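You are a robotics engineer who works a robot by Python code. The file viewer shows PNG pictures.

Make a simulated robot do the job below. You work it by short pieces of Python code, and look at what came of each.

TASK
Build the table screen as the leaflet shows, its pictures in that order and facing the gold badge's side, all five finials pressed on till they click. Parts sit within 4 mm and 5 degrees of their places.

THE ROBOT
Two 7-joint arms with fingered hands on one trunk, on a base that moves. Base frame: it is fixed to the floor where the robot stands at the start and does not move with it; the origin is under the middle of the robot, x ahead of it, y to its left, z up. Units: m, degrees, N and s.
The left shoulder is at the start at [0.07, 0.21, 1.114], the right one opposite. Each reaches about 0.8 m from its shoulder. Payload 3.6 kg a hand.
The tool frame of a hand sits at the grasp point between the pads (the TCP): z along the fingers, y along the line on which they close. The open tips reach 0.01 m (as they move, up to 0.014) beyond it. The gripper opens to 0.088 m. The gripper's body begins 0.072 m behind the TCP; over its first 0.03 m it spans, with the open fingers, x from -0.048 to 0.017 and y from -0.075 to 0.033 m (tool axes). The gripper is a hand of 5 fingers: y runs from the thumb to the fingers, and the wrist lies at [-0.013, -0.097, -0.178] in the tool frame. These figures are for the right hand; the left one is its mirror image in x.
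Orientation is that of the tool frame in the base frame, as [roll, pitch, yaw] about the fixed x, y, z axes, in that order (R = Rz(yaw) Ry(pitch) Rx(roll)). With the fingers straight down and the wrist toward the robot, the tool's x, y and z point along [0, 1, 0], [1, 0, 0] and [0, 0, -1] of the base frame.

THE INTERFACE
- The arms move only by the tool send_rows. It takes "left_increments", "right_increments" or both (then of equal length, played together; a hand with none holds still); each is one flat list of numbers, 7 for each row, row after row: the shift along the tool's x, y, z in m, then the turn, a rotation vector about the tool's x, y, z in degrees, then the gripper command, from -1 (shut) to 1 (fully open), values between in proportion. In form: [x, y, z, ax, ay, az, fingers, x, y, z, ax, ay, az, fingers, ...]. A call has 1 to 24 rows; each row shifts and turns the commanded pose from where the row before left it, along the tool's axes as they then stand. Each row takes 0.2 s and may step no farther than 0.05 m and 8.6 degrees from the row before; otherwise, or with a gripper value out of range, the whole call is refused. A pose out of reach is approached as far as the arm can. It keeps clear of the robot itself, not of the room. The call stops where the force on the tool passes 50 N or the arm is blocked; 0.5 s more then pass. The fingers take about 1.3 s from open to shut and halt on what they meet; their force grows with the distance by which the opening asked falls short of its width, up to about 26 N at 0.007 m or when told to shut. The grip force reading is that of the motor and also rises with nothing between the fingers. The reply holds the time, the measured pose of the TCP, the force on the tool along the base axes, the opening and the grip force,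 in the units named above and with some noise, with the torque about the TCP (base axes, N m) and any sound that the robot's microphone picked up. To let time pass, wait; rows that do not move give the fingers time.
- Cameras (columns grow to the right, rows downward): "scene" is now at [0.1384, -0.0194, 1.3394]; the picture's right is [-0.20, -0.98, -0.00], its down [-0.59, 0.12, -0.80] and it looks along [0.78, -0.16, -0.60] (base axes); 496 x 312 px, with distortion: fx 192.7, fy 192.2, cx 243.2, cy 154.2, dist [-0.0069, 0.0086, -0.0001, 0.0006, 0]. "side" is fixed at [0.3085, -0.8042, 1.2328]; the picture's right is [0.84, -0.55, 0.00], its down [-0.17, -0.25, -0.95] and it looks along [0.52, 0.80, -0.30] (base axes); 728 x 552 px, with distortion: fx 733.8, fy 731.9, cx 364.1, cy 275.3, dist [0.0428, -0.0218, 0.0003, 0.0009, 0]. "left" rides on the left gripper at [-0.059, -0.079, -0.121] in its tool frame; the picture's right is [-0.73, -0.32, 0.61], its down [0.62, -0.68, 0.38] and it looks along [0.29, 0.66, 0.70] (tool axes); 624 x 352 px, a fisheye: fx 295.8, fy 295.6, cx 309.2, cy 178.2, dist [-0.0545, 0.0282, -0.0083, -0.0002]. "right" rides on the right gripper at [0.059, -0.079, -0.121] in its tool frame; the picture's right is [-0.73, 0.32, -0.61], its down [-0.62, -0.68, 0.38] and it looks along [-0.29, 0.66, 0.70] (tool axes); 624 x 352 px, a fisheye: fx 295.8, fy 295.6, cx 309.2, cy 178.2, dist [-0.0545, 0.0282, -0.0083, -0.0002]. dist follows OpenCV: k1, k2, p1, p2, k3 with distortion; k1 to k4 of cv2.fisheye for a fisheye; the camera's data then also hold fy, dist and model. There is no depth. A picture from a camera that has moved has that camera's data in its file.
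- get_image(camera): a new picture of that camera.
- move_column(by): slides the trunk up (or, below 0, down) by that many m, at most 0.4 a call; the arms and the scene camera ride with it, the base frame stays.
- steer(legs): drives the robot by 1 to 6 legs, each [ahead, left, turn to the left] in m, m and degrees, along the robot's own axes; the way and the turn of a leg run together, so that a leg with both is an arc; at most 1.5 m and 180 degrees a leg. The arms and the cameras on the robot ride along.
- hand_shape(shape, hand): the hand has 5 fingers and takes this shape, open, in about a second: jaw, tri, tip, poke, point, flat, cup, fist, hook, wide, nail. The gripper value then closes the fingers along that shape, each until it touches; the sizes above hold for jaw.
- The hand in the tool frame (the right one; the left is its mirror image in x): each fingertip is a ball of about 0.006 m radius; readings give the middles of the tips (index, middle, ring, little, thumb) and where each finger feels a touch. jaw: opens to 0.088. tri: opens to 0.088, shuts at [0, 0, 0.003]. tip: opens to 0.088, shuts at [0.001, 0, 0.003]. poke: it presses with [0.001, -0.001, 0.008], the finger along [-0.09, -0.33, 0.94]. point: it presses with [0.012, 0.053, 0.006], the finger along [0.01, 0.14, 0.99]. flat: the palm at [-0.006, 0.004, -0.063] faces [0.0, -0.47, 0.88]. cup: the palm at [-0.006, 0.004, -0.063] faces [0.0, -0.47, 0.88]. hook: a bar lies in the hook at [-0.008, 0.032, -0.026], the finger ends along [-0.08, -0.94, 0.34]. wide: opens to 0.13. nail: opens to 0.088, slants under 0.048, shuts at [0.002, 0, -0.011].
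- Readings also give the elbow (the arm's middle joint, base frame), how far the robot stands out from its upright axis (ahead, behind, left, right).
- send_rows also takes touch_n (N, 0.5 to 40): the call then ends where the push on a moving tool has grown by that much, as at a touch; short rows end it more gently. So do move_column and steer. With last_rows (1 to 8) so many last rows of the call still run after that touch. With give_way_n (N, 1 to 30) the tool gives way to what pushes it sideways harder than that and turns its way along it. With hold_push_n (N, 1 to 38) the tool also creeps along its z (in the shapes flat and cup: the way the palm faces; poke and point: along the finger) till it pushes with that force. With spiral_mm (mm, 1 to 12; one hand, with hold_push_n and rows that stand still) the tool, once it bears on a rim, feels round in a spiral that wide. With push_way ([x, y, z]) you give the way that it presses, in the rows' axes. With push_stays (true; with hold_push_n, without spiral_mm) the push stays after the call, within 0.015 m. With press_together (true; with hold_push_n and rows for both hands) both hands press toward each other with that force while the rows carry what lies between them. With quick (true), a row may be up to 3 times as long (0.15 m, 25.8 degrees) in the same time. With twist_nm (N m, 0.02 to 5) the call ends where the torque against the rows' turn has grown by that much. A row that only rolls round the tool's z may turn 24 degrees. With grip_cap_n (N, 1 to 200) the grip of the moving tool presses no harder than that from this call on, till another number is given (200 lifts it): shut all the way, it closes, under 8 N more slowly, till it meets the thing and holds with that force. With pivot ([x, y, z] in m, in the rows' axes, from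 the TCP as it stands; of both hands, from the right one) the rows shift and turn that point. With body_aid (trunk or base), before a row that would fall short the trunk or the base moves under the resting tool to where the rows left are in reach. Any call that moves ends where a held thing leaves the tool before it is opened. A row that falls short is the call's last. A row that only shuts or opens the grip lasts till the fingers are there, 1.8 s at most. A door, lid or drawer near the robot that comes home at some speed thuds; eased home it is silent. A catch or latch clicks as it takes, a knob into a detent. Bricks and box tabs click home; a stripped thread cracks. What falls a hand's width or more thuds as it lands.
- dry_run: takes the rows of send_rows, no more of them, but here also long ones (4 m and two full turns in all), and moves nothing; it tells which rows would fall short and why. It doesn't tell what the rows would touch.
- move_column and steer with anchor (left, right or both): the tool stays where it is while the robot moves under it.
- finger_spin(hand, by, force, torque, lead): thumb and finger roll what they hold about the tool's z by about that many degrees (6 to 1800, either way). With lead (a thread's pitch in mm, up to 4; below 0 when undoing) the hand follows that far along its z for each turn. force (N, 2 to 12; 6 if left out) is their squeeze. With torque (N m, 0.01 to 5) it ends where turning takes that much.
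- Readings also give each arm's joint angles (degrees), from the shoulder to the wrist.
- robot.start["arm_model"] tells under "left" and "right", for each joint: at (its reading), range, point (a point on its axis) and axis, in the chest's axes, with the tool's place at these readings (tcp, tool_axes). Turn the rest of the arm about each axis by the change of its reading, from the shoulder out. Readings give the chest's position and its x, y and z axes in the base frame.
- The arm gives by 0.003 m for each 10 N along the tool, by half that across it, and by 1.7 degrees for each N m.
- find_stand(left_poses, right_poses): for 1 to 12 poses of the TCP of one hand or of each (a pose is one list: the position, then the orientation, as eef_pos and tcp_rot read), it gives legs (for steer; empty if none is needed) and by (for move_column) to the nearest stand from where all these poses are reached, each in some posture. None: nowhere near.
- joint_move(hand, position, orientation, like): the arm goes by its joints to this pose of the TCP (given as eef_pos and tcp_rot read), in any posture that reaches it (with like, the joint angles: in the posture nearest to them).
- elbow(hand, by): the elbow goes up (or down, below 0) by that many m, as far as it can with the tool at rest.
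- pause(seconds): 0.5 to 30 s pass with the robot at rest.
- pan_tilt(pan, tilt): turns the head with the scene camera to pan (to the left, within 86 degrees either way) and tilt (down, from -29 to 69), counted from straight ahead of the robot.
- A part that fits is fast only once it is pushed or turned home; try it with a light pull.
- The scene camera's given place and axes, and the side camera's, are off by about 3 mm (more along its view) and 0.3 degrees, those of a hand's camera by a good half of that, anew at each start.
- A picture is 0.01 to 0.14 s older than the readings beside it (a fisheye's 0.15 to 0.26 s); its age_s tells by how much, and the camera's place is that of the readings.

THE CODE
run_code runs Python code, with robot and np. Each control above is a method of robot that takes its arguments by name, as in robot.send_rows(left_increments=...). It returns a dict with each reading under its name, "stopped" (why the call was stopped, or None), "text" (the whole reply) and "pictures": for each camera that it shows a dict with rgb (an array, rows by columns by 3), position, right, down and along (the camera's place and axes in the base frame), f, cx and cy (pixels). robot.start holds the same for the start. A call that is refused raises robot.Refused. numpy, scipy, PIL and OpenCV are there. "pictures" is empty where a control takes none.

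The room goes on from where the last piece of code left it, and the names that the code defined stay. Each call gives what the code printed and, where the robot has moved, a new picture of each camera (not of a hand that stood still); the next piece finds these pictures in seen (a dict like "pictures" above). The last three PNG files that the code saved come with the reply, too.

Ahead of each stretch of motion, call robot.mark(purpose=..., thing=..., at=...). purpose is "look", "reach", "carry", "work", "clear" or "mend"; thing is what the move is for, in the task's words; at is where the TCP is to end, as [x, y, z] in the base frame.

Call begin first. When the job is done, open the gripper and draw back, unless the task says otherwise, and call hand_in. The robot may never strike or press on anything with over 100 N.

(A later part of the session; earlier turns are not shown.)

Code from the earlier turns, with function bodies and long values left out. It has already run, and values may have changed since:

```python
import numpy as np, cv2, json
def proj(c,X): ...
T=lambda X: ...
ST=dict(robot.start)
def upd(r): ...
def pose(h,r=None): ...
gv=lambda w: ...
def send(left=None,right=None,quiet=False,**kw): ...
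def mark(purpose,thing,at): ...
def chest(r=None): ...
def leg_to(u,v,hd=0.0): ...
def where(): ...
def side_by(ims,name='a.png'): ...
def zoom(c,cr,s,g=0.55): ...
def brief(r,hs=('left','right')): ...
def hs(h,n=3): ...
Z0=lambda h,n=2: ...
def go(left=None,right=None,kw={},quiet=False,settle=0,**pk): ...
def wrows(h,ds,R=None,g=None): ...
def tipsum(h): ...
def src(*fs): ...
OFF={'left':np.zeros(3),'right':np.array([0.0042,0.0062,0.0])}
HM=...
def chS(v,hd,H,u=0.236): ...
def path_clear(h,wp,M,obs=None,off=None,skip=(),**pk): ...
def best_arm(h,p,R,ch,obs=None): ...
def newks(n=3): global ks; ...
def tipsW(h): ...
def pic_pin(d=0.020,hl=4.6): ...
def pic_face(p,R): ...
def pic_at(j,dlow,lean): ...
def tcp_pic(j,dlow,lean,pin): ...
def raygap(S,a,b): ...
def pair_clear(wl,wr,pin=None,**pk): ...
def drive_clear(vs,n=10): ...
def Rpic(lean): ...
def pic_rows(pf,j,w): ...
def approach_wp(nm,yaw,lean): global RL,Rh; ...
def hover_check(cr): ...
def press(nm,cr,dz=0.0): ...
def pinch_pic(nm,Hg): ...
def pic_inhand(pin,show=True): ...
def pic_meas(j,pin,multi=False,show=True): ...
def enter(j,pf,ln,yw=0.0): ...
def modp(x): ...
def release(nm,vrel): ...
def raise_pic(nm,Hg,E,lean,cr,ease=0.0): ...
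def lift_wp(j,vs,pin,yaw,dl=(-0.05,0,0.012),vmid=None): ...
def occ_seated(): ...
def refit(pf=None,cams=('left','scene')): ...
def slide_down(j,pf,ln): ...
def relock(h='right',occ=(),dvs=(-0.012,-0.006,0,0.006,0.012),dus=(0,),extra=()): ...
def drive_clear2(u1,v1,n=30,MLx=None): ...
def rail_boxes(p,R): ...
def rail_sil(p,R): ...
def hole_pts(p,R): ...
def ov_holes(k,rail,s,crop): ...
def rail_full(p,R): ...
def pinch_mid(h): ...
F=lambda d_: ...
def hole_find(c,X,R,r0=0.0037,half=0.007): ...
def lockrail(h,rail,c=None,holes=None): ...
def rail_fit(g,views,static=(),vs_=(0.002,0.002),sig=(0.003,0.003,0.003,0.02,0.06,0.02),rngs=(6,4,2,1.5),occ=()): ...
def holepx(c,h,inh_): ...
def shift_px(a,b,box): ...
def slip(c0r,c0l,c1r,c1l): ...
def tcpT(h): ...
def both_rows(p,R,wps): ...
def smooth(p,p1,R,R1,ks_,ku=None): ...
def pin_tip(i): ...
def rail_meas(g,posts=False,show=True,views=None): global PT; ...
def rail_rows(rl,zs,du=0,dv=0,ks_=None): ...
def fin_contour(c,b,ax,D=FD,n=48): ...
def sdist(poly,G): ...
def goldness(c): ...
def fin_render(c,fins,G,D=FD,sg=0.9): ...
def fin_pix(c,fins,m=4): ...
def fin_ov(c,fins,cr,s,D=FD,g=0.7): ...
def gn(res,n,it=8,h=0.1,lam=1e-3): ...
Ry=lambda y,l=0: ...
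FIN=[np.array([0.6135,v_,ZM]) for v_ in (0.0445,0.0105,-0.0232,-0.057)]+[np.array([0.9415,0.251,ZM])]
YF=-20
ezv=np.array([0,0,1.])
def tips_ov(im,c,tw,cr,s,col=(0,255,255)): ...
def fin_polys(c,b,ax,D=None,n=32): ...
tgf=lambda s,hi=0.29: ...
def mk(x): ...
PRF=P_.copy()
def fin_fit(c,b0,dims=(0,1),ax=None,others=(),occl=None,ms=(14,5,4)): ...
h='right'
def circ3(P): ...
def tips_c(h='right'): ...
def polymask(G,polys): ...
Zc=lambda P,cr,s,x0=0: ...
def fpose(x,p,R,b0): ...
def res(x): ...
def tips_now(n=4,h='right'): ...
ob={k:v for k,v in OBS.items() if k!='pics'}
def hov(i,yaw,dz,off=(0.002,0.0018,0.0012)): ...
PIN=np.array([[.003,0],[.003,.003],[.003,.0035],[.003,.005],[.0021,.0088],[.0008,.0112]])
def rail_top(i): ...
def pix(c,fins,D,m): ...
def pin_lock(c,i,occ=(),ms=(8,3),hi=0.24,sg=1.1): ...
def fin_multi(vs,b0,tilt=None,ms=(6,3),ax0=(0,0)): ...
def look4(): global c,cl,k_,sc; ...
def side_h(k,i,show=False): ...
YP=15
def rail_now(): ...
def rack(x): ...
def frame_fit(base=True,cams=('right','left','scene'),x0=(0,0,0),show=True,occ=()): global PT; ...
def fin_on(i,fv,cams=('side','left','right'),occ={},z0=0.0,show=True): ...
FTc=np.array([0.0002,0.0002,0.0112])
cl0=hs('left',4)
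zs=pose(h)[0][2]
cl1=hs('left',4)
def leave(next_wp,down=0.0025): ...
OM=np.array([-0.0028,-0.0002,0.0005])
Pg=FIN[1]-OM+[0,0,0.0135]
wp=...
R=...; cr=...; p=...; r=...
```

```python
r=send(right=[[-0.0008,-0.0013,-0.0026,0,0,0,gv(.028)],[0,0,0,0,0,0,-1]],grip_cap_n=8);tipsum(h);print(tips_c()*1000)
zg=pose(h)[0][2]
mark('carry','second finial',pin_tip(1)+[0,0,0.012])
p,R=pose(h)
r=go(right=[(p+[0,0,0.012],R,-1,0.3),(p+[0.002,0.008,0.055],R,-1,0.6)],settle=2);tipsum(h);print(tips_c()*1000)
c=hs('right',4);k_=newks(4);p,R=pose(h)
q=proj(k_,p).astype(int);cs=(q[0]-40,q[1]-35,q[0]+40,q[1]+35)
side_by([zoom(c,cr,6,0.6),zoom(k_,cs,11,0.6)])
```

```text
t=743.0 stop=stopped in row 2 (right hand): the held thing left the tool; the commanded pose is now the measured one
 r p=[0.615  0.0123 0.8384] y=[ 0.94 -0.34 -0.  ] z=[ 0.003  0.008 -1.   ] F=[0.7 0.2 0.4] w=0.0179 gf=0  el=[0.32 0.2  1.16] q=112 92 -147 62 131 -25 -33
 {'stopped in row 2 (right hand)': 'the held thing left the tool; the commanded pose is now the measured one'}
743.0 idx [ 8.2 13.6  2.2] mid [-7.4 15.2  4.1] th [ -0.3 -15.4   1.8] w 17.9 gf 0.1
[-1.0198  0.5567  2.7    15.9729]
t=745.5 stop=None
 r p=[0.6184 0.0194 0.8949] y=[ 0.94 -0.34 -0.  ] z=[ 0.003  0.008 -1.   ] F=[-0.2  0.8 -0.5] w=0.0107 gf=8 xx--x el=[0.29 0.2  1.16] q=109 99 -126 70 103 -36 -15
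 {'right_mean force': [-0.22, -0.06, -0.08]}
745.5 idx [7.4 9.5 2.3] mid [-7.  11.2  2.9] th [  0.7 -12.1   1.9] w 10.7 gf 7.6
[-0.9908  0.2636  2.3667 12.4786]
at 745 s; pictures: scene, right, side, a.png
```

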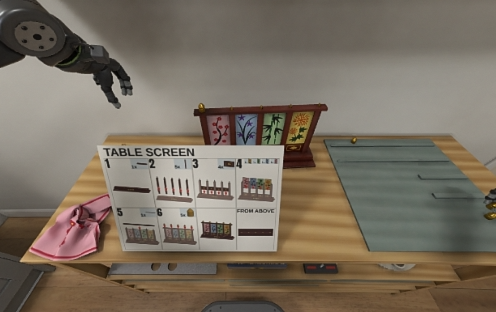

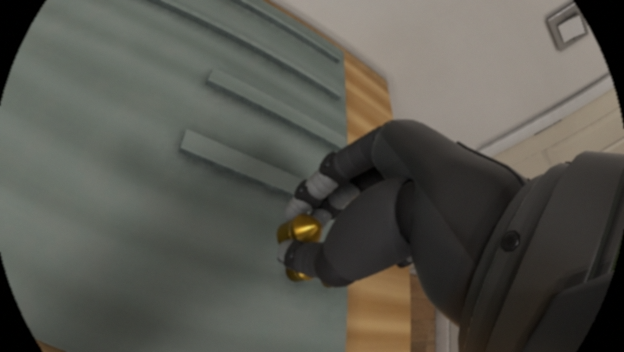

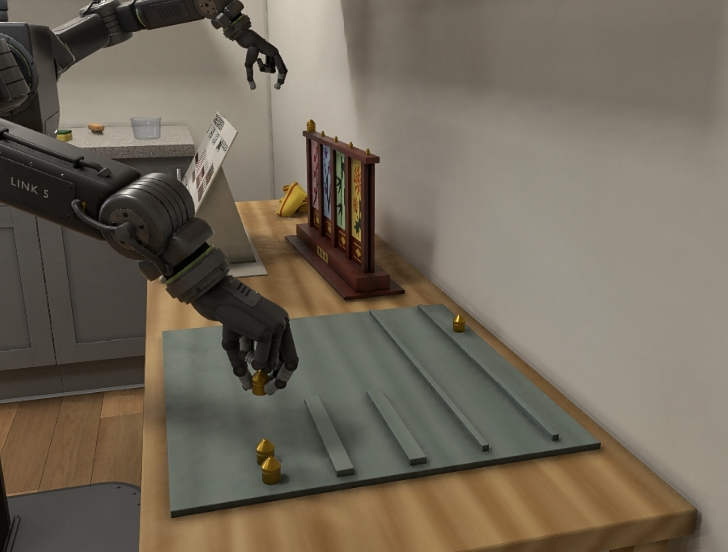

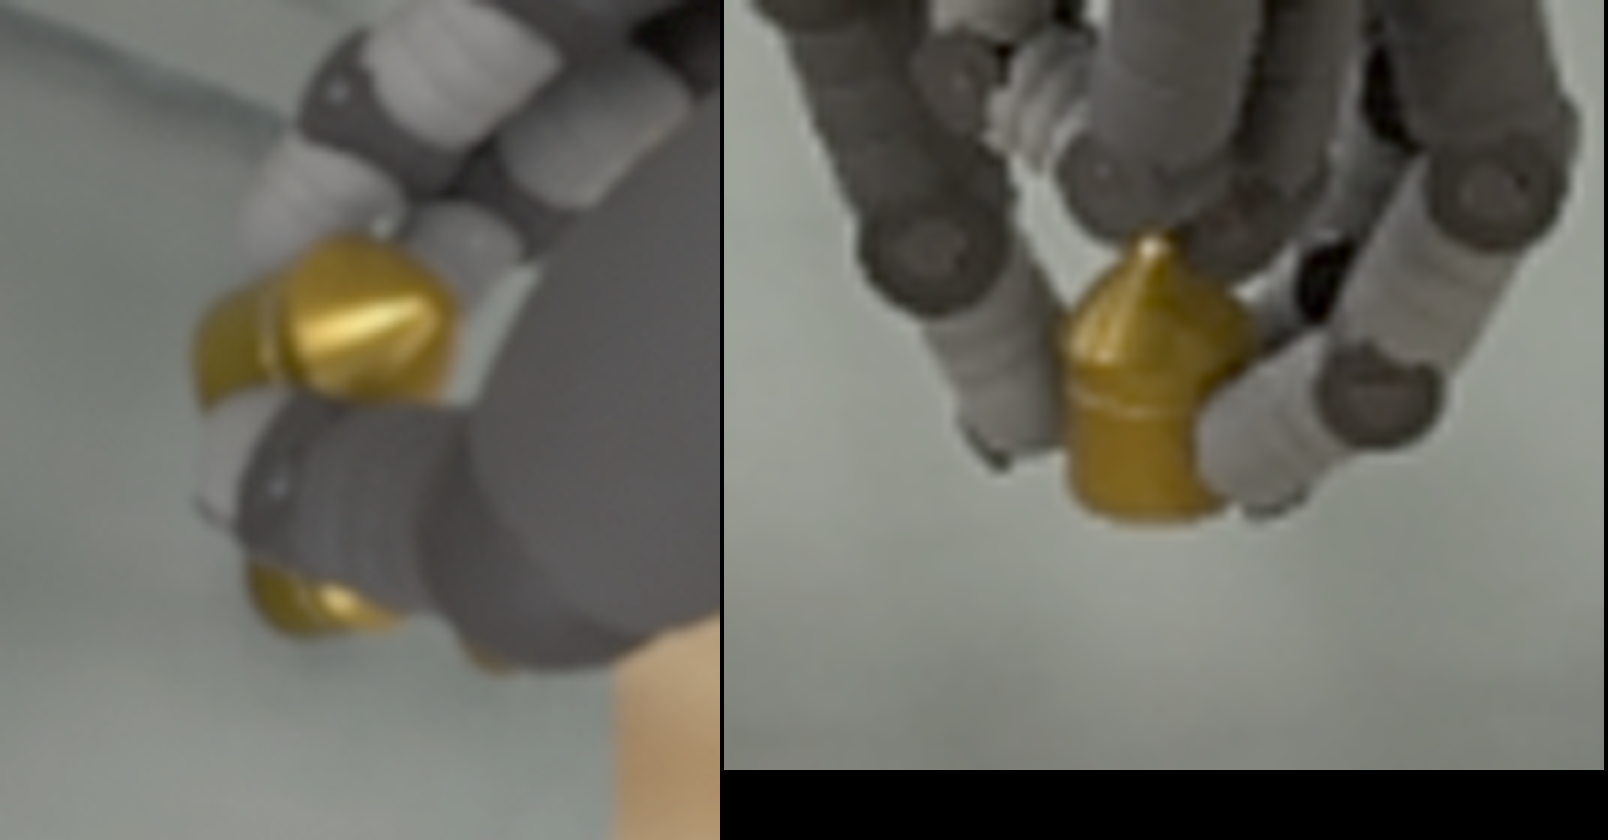

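```python
def inhand(c,k,occ_h,occ_s,show=True):
    p,R=pose(h);t=tips_c();b0=np.r_[t[:2],0.002];sets=[]
    for cc,oc in ((k,occ_s),(c,occ_h)):
        G,s,d=pix(cc,[fpose(np.zeros(5),p,R,b0)],PRF,8);kk=~polymask(G,oc);sets.append((cc,G[kk],tgf(s[kk],0.28)))
    sc_=np.array([1,1,1,3,3,1,1,1])
    def res(x):
        b,ax=fpose(x*sc_,p,R,b0)
        return np.r_[fin_render(k,[(b+x[5:]/1000,ax)],sets[0][1])-sets[0][2],fin_render(c,[(b,ax)],sets[1][1],sg=1.3)-sets[1][2],np.tile(np.r_[x[:2],x[2]*.6]*0.08,25),np.tile((x[5:]-[-1.5,0,0.8])*0.04,25),np.tile(x[3:5]*0.05,25)]
    x=gn(res,8,it=12);b,ax=fpose(x*sc_,p,R,b0);print((x*sc_).round(1),'cost %.0f'%gn.cost,'bottom',(R.T@(b-p)*1000).round(1),'axis',(R.T@ax).round(3))
    q=proj(k,p).astype(int);cs=(q[0]-40,q[1]-35,q[0]+40,q[1]+35)
    if show:side_by([fin_ov(c,[(b,ax)],(245,175,365,315),6),fin_ov(k,[(b+x[5:]/1000,ax)],cs,11)])
    return R.T@(b-p),R.T@ax
OCH=[Zc([(150,415),(215,400),(270,378),(320,395),(440,398),(470,405),(720,300),(720,840),(150,840)],cr,6)]
OCS=[Zc([(1190,450),(1205,395),(1255,345),(1400,330),(1400,540),(1225,510)],cs,11,724)]
FT,AX=inhand(c,k_,OCH,OCS)
```

```text
[ 1.5  1.5  1.4  0.5 -0.3 -3.4  1.2  1.7] cost 134 bottom [ 0.5  1.7 11.4] axis [ 0.005  0.009 -1.   ]
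at 745 s; pictures: a.png
```

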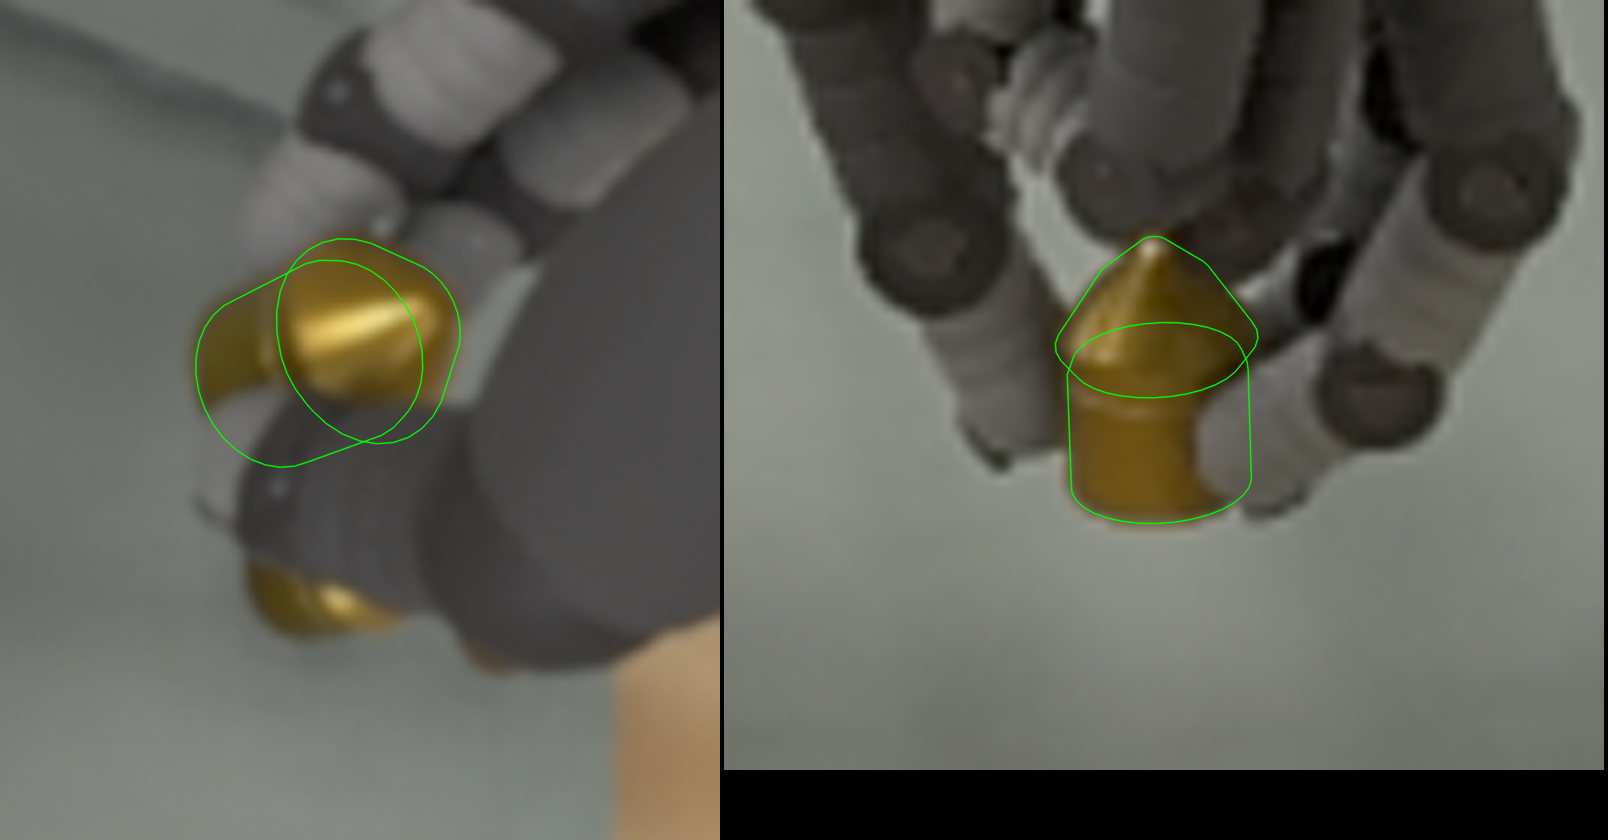

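```python
YP=12;OFF['right']=np.array([0.0015,0.003,0.0005])
P0,R0_=hov(1,YP,0.011,OFF['right'])
wp=[(np.array([.64,.12,1.0]),Ry(-16),-1),(np.array([.765,.42,1.122]),Ry(-3),-1),(np.array([.835,.65,1.122]),Ry(9),-1),(P0+[0,-0.008,0.022],R0_,-1),(P0,R0_,-1,0.4)]
path_clear('right',wp,HM['tri'])
r=go(right=wp,settle=3,kw=dict(grip_cap_n=6));tipsum(h);print(tips_c()*1000)
b=frame_fit(base=False,x0=frame_fit.x[:3],show=False);fv=frame_fit.views;p,R=tcpT(h);fb0=p+R@FT;print('bottom - pin',((fb0-rail_top(1))*1000).round(1))
def show_pin(i,fb,fv,cams=('side','scene','left','right')):
    def cz(cc,w,s):
        q=np.clip(proj(cc,(fb[0]+rail_top(i))/2+[0,0,.008]),[w,w],np.array(cc['rgb'].shape[1::-1])-w).astype(int);cr=np.array((q[0]-w,q[1]-w,q[0]+w,q[1]+w));im=fin_ov(cc,[fb],cr,s)
        for Q in fin_polys(cc,rail_top(i),ezv,PIN):cv2.polylines(im,[np.round((Q-cr[:2]+.5)*s*16).astype(np.int32)],True,(0,255,255),1,cv2.LINE_AA,4)
        return im
    Z={'side':(22,16),'scene':(16,22),'left':(36,10),'right':(52,7)}
    side_by([cz(fv[n],*Z[n]) for n in cams[:2]],'a.png');side_by([cz(fv[n],*Z[n]) for n in cams[2:]],'b.png')
show_pin(1,(fb0,R@AX),fv)
```

```text
21 rows 73mat/m46 81mat/m49 113mat/m45 145mat/m42 176mat/m40 194mat/m38 210mat/m37 197shelf/m34 175shelf/m31 152shelf/m30 129shelf/m29 106shelf/m26 87shelf/m23 77shelf/m20 68shelf/m20 59shelf/m23 51shelf/m25 46shelf/m25 48shelf/m27 50pin1/m27 36pin1/m28 32pin1/m28
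t=751.2 stop=None
 r p=[0.8491 0.7452 1.0881] y=[0.978 0.208 0.002] z=[ 0.003 -0.005 -1.   ] F=[-0.1 -0.3 -0.1] w=0.0091 gf=7 xx--x el=[0.6  0.46 1.27] q=108 14 -100 80 77 -66 59
 {'right_mean force': [0.0, 0.1, -0.18]}
751.2 idx [7.4 9.5 2.3] mid [-8.3 11.7  4.1] th [  0.2 -12.    3.1] w 9.1 gf 6.6
[-1.8456  0.6406  3.1667 12.8051]
[(1139, 0.22), (461, 0.2), (608, 0.2), (687, 0.21)] lean u0,u4,v [-0.5 -0.8 -0.4] base [-0.  0.] -0.00 sd [0.2 0.2 0.3 0.  0.  0.1]
 OFF right [3.  2.  0.1]
 OFF left [2.1 2.  1.5]
bottom - pin [-0.6 -0.3 20. ]
at 751 s; pictures: scene, right, side, a.png, b.png
```

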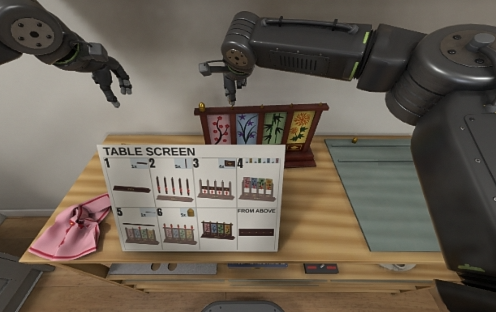

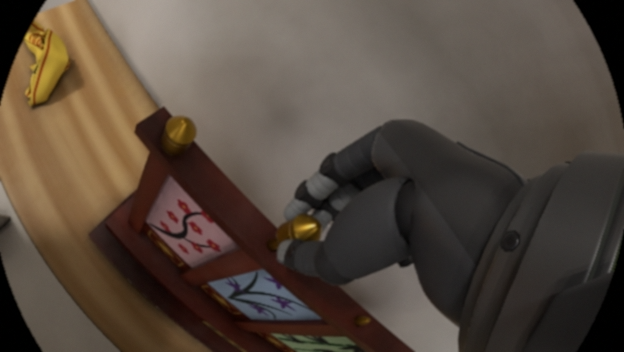

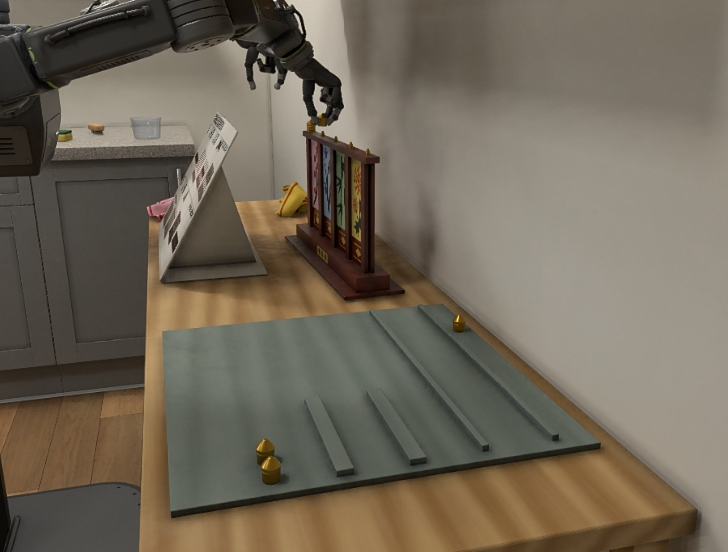

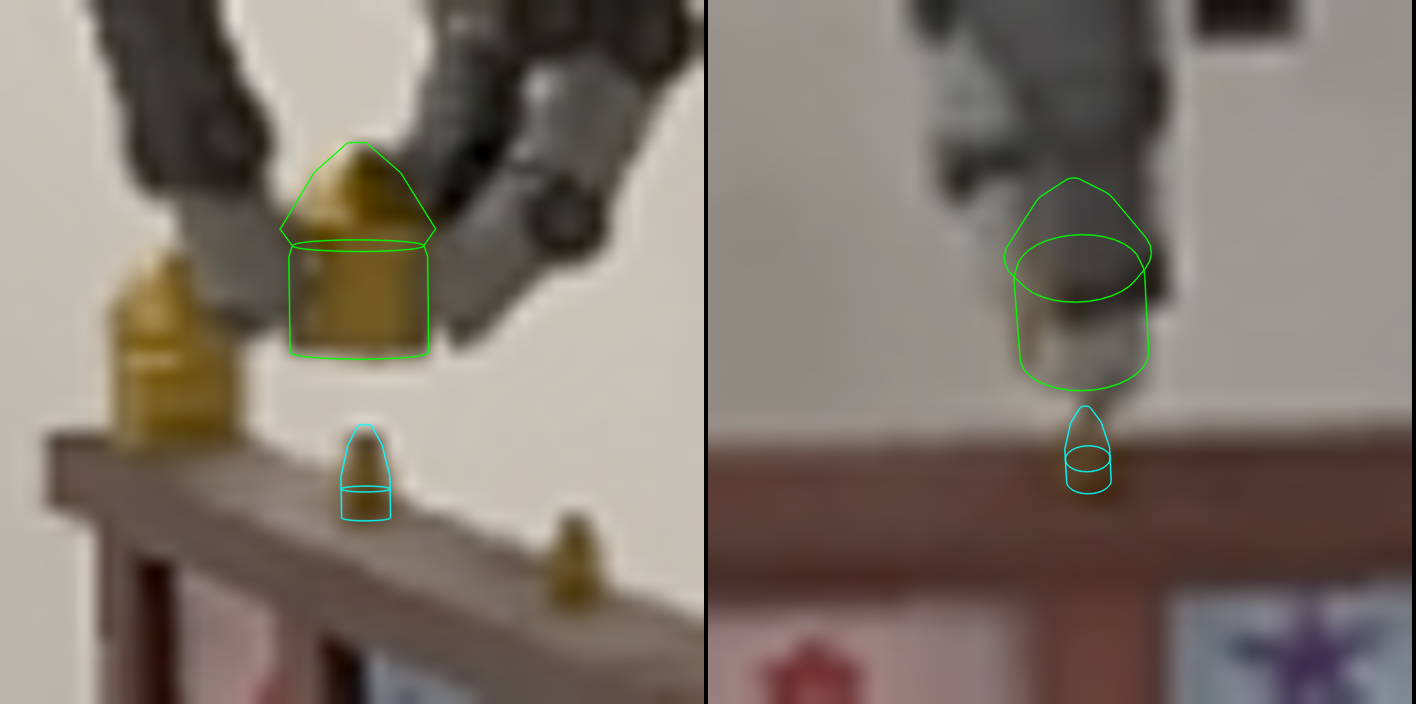

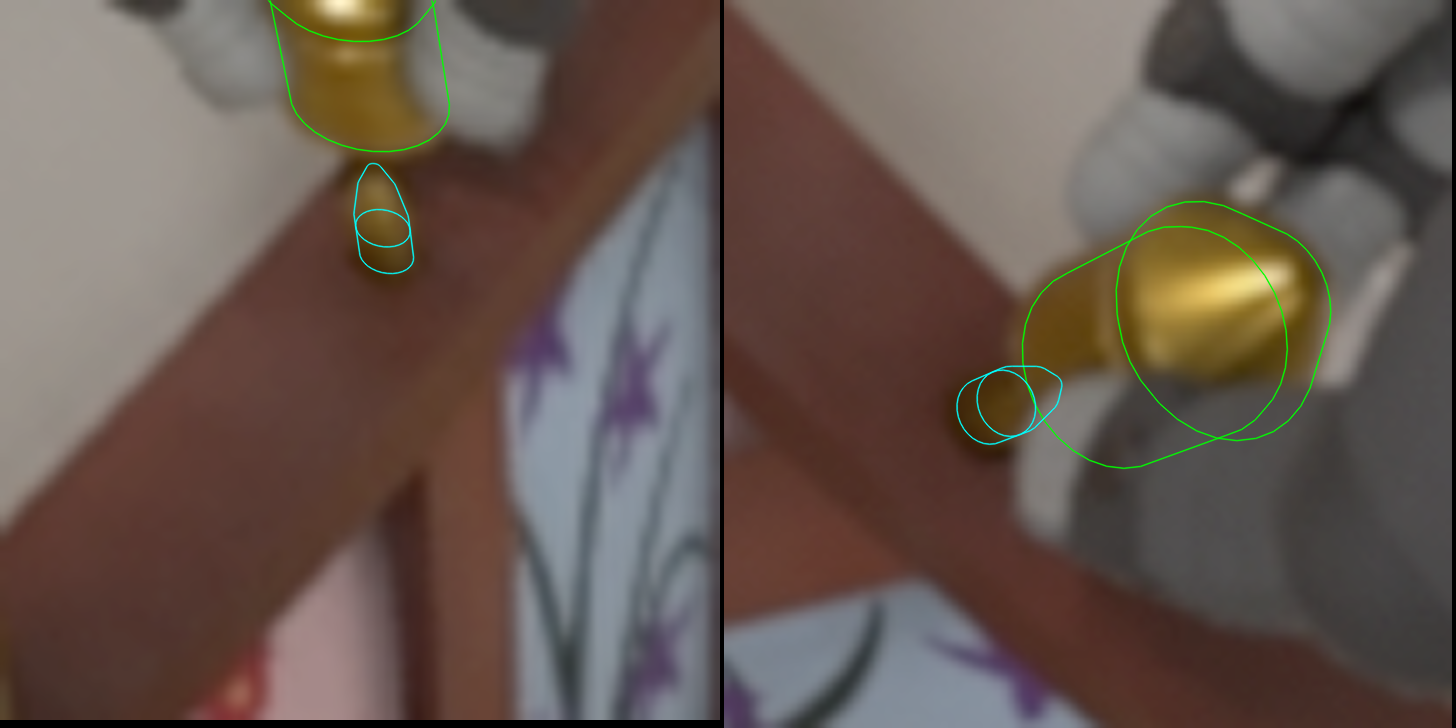

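```python
def seat(i,err,name,pull=True):
    # err: finial bottom minus pin foot
    p=pose(h)[0];zs=p[2]-err[2];mark('carry',name,np.r_[p[:2]-err[:2],zs])
    d=err[2]-0.0115;n1=max(int(np.ceil(d/0.004)),1)
    r=send(right=wrows(h,[[-err[0]/n1,-err[1]/n1,-d/n1]]*n1+[[0,0,-0.002]]*3+[[0,0,-0.0015]]*4),touch_n=3,quiet=True)
    a=pose(h)[0][2]-zs;print('above seat %.1f'%(a*1000),T(ST['right_wrist_force']).round(1),r.get('heard'));heard=r.get('heard')
    if a>0.005:print('not in');return False
    mark('work',name,np.r_[p[:2]-err[:2],zs-0.001]);z1=pose(h)[0][2];cmd=0
    for k in range(3):
        n=6 if k==0 else 2
        r=send(right=wrows(h,[[0,0,-0.0012]]*n)+Z0(h,1),touch_n=13,grip_cap_n=9 if k==0 else 12,quiet=True);cmd+=0.0012*n;heard=heard or r.get('heard')
        print('press',k,'above seat %.1f'%((pose(h)[0][2]-zs)*1000),T(ST['right_wrist_force']).round(1),r.get('heard'),r['stopped']);tipsum(h)
        if heard or r['stopped']:break
    seat.low=cmd-(z1-pose(h)[0][2]);seat.stopped=r['stopped'];print('commanded below measured %.1f'%(seat.low*1000))
    return heard=='snap'
ok=seat(1,fb0-rail_top(1)+[0.0002,0.0002,0],'second finial');print(ok)
def pull(up):
    cl0=hs('left',3);k0=newks(4).copy();zs=pose(h)[0][2]
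    r=send(right=wrows(h,[[0,0,up/2]]*2+[[0,0,0.001]]*3)+Z0(h,2));tipsum(h);print('rise %.1f'%((pose(h)[0][2]-zs)*1000),r.get('heard'))
    cl1=hs('left',3);k1=newks(4).copy();X=tcpT(h)[0]
    def cz(cc,w,s):
        q=np.clip(proj(cc,X),[w,w],np.array(cc['rgb'].shape[1::-1])-w).astype(int);return zoom(cc,(q[0]-w,q[1]-w,q[0]+w,q[1]+w),s,0.6)
    side_by([cz(cl0,50,7),cz(cl1,50,7)],'a.png');side_by([cz(k0,25,14),cz(k1,25,14)],'b.png');return r
if ok and not seat.stopped:r=pull(seat.low)
```

```text
above seat -0.7 [0.7 0.  1.1] None
press 0 above seat -2.7 [ 0.8 -0.1  9.1] snap None
755.3 idx [8.5 9.4 2.1] mid [-8.   9.6  1.6] th [  1.8 -12.    2.3] w 10.9 gf 9.8
commanded below measured 5.2
True
t=756.8 stop=None
 r p=[0.8491 0.7444 1.069 ] y=[ 0.978  0.208 -0.   ] z=[ 0.    -0.002 -1.   ] F=[-0.5 -0.1 -3.1] w=0.0108 gf=9 xx--x el=[0.6  0.46 1.26] q=107 14 -102 81 76 -64 61
 {'right_mean force': [-0.06, -0.37, -2.59]}
756.8 idx [ 8.2 10.4  3.2] mid [-7.3 10.7  3.3] th [  1.8 -12.    2.3] w 10.8 gf 9.2
rise 3.6 None
at 757 s; pictures: scene, right, side, a.png, b.png
```

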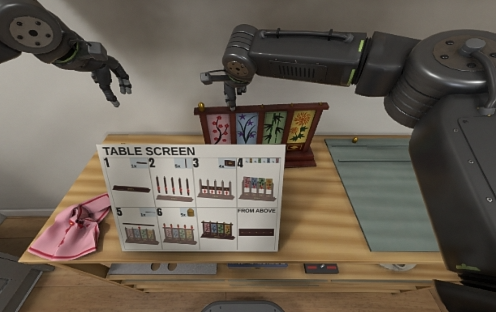

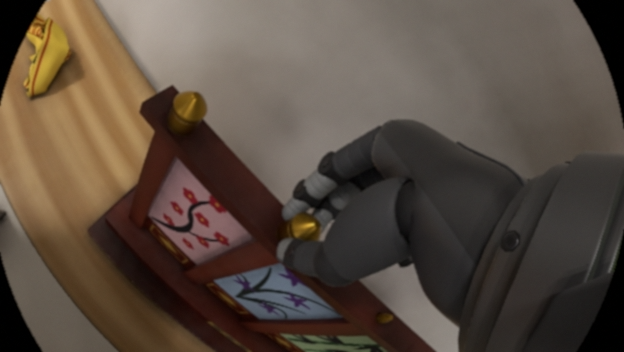

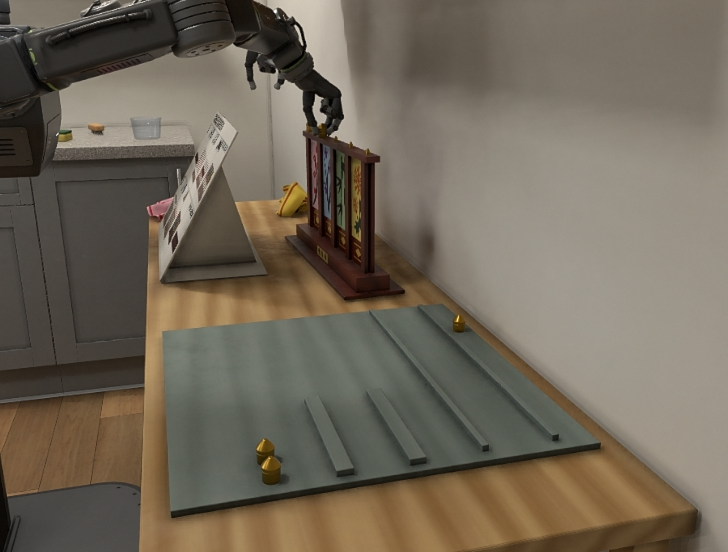

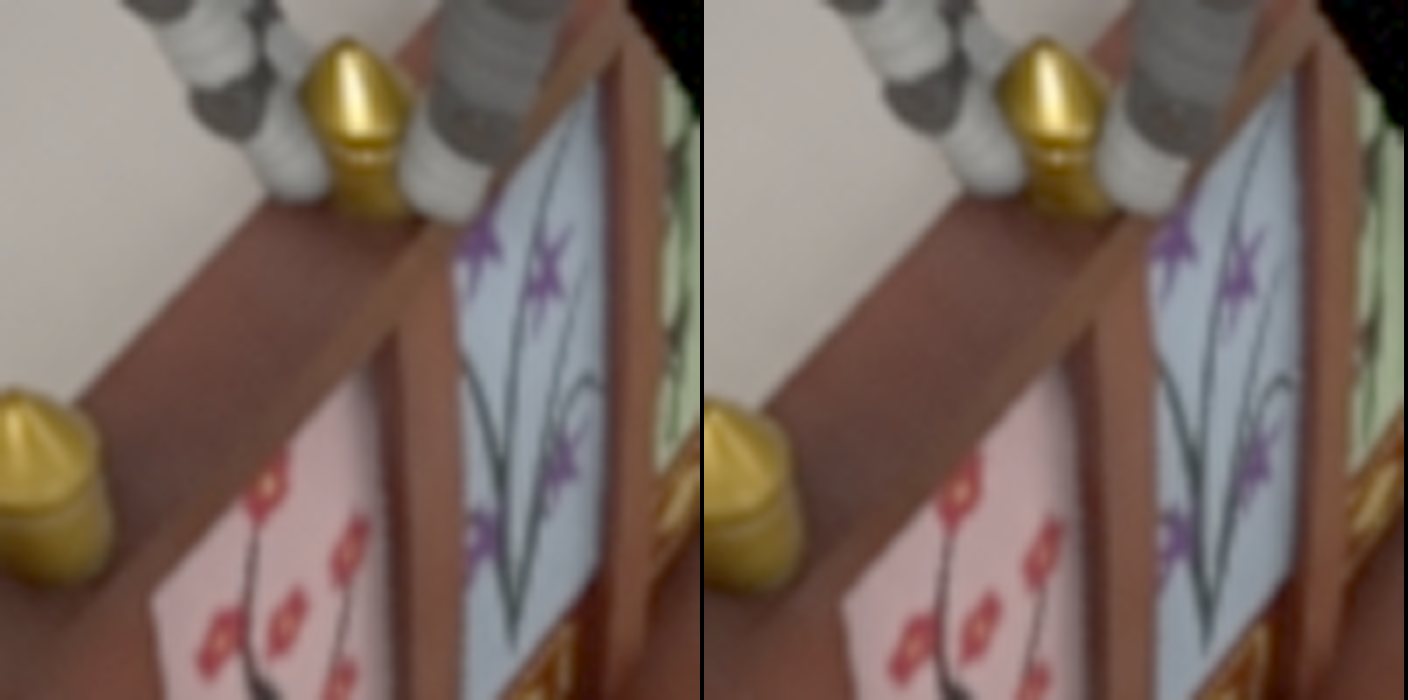

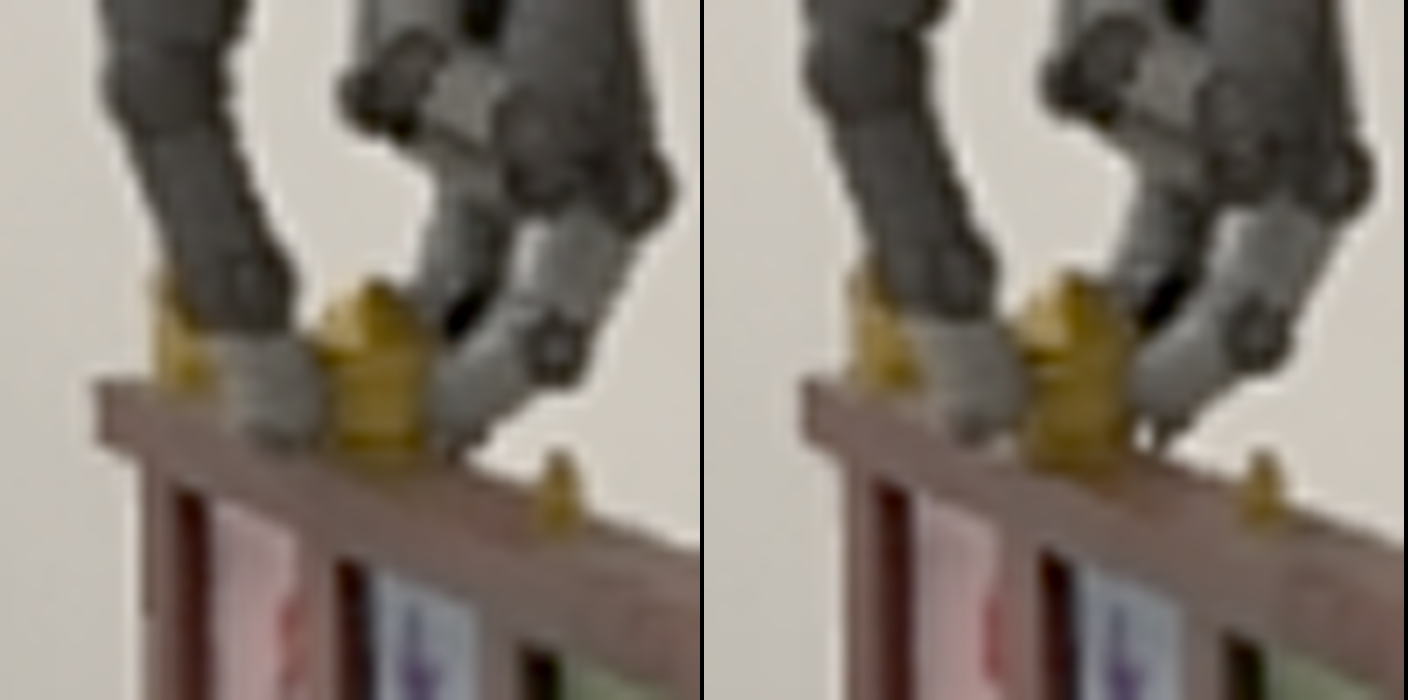

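```python
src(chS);where();ch0=chest()
for dv in (0,-0.1,-0.14,-0.18):
    ch=(ch0[0]+[0,dv,0],ch0[1]);print('dv',dv)
    for nm,P,ys in (('f2',FIN[2]+[0,0,.011],(-20,-35)),('f3',FIN[3]+[0,0,.011],(-20,-35)),('f4',FIN[4]+[0,0,.011],(0,-20,-35)),('p2',pin_tip(2),(3,12)),('p3',pin_tip(3),(3,12)),('p4',pin_tip(4),(3,12))):
        print('  ',nm,[best_arm('right',P,Ry(y),ch,ob) for y in ys])
```

```text
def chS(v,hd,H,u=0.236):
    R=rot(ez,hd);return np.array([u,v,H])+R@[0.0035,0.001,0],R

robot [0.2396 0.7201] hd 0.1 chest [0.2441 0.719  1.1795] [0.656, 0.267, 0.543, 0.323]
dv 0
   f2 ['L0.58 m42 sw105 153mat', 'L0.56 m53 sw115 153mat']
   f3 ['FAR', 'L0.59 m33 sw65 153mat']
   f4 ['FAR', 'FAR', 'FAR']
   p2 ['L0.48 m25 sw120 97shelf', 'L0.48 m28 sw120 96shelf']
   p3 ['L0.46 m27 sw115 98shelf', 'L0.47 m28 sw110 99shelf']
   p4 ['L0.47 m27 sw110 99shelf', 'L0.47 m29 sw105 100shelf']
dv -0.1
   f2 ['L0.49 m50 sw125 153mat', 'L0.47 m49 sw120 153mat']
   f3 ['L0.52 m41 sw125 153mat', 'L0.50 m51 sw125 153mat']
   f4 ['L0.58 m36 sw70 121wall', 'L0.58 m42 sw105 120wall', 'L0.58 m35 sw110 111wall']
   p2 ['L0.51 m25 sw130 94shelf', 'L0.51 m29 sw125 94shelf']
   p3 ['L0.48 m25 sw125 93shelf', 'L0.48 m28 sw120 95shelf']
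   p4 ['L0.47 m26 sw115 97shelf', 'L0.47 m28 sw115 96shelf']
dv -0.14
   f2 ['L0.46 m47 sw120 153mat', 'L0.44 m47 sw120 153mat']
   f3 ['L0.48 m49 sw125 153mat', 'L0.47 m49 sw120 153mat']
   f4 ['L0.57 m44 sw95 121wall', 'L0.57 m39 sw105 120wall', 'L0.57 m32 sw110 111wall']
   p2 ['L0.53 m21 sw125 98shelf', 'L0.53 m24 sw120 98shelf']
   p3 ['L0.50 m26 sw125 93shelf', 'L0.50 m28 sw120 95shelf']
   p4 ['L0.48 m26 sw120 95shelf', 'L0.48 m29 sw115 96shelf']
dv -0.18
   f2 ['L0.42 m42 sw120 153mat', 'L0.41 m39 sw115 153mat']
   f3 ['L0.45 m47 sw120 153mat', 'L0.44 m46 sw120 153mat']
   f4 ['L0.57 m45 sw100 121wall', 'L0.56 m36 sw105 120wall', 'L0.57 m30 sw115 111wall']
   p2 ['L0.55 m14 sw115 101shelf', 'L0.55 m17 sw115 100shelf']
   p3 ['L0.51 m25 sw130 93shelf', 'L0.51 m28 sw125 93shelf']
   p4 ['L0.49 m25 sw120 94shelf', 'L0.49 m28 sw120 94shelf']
at 757 s; pictures: none, as the robot has not moved
```

```python
r=leave(None,down=0.0025);p,R=pose(h)
if ST['right_gripper_width']>0.024:
    r=go(right=[(p+[0,0,0.022],R,gv(.03),0.4),(np.array([p[0]-0.006,p[1]-0.02,1.125]),R,gv(.03),0.8),(np.array([.80,.62,1.13]),Ry(3),gv(.032))],settle=0)
    drive_clear2(chest()[0][0],0.58,MLx=HM['tri']*[-1,1,1,1]);print(leg_to(0.2396,0.58,0))
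```

```text
open None 0.0319
t=760.5 stop=None
 r p=[0.8006 0.6189 1.1306] y=[ 0.998  0.056 -0.007] z=[-0.007 -0.    -1.   ] F=[-0.4  0.3  0.5] w=0.0326 gf=0  el=[0.54 0.35 1.31] q=120 35 -105 102 81 -70 66
drive (np.float64(0.057934605783028656), 'shelf')
[-0.00014536641946470897, -0.14010897824008595, -0.09999999999999787]
at 761 s; pictures: scene, right, side
```

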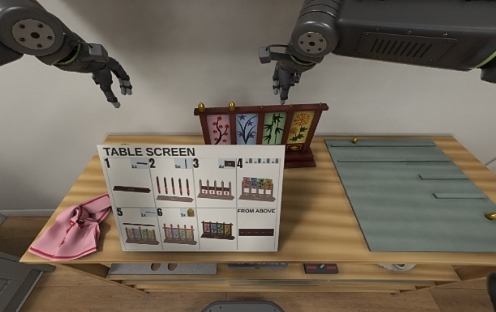

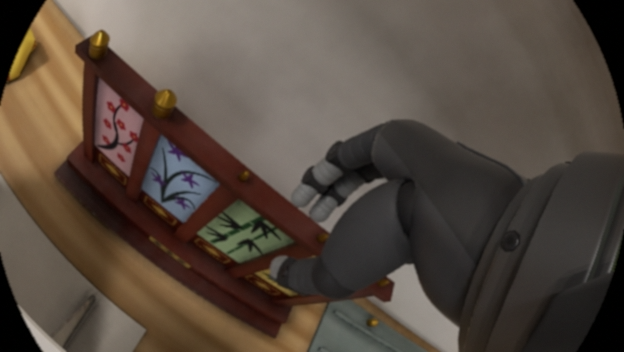

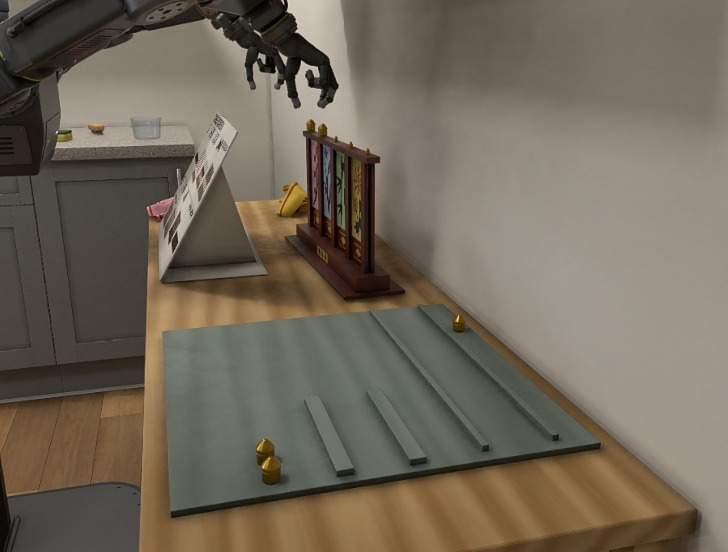

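```python
Ph=FIN[2]-OM+[0,0,0.047]
mark('reach','third finial',Ph)
r=upd(robot.steer(legs=[[0.0,-0.14,0.0]]));brief(r);where()
if not r['stopped']:
    wp=[(np.array([.745,.34,1.10]),Ry(-5),gv(.034)),(np.array([.645,.08,0.99]),Ry(-16),gv(.034)),(Ph+[0,0.004,0.035],Ry(YF),gv(.034),0.7),(Ph,Ry(YF),gv(.034),0.45)]
    path_clear('right',wp,HM['tri'])
    r=go(right=wp,settle=3);tipsum(h)
def hover_meas(i,b0=None):
    global c,k_
    c=hs('right',4);k_=newks(4);p,R=pose(h);tw=p+np.array(ST[h+'_fingertips'])@R.T
    b_=fin_fit(c,FIN[i]-OM if b0 is None else b0,ms=(14,6,4));print('finial (reading frame)',b_,'OM',(FIN[i]-b_)*1000,'tool',R.T@(b_-p)*1000)
    q=proj(k_,(p+FIN[i])/2).astype(int);cs=(q[0]-50,q[1]-50,q[0]+50,q[1]+50);cr=(225,170,365,310)
    side_by([tips_ov(fin_ov(c,[(b_,ezv)],cr,6),c,tw[[0,1,4]],cr,6),tips_ov(fin_ov(k_,[(FIN[i],ezv)],cs,8),k_,tw[[0,1,4]],cs,8)]);return b_
b_=hover_meas(2)
```

```text
t=762.6 stop=None
 l p=[0.7808 0.8594 1.1408] y=[ 1. -0.  0.] z=[ 0.     0.003 -1.   ] F=[0.3 0.4 0.3] w=0.0388 gf=0  el=[0.45 1.04 1.27] q=126 63 -109 107 83 -71 45
 r p=[0.8    0.479  1.1311] y=[ 0.998  0.056 -0.007] z=[-0.007 -0.002 -1.   ] F=[-0.9 -0.1  0.3] w=0.0326 gf=0  el=[0.54 0.21 1.31] q=120 35 -105 102 81 -70 66
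robot [0.2411 0.5741] hd -0.2 chest [0.2434 0.5773 1.1818] [0.615, 0.267, 0.544, 0.431]
17 rows 56shelf/m22 61shelf/m21 80shelf/m20 99shelf/m19 119shelf/m20 142shelf/m22 165shelf/m20 187shelf/m19 210shelf/m20 194mat/m22 176mat/m25 159mat/m29 139mat/m33 119mat/m37 99mat/m41 79mat/m42 59mat/m44 54mat/m44
t=767.6 stop=None
 r p=[ 0.6177 -0.0226  0.8727] y=[ 0.94  -0.342 -0.002] z=[-0.     0.004 -1.   ] F=[-0.8 -0.8  0. ] w=0.0346 gf=0  el=[0.25 0.07 1.13] q=118 109 -132 96 69 -40 17
 {'right_mean force': [-0.15, 0.04, -0.11]}
767.6 idx [ 7.8 22.4  2.2] mid [-7.1 22.1  3.3] th [  0.  -23.1   2.5] w 34.6 gf 0.2
finial (reading frame) [ 0.6165 -0.0221  0.8288] OM [-3.075  -0.6602  0.5   ] tool [-0.0834 -1.3023 43.9023]
at 768 s; pictures: scene, right, left, side, a.png
```

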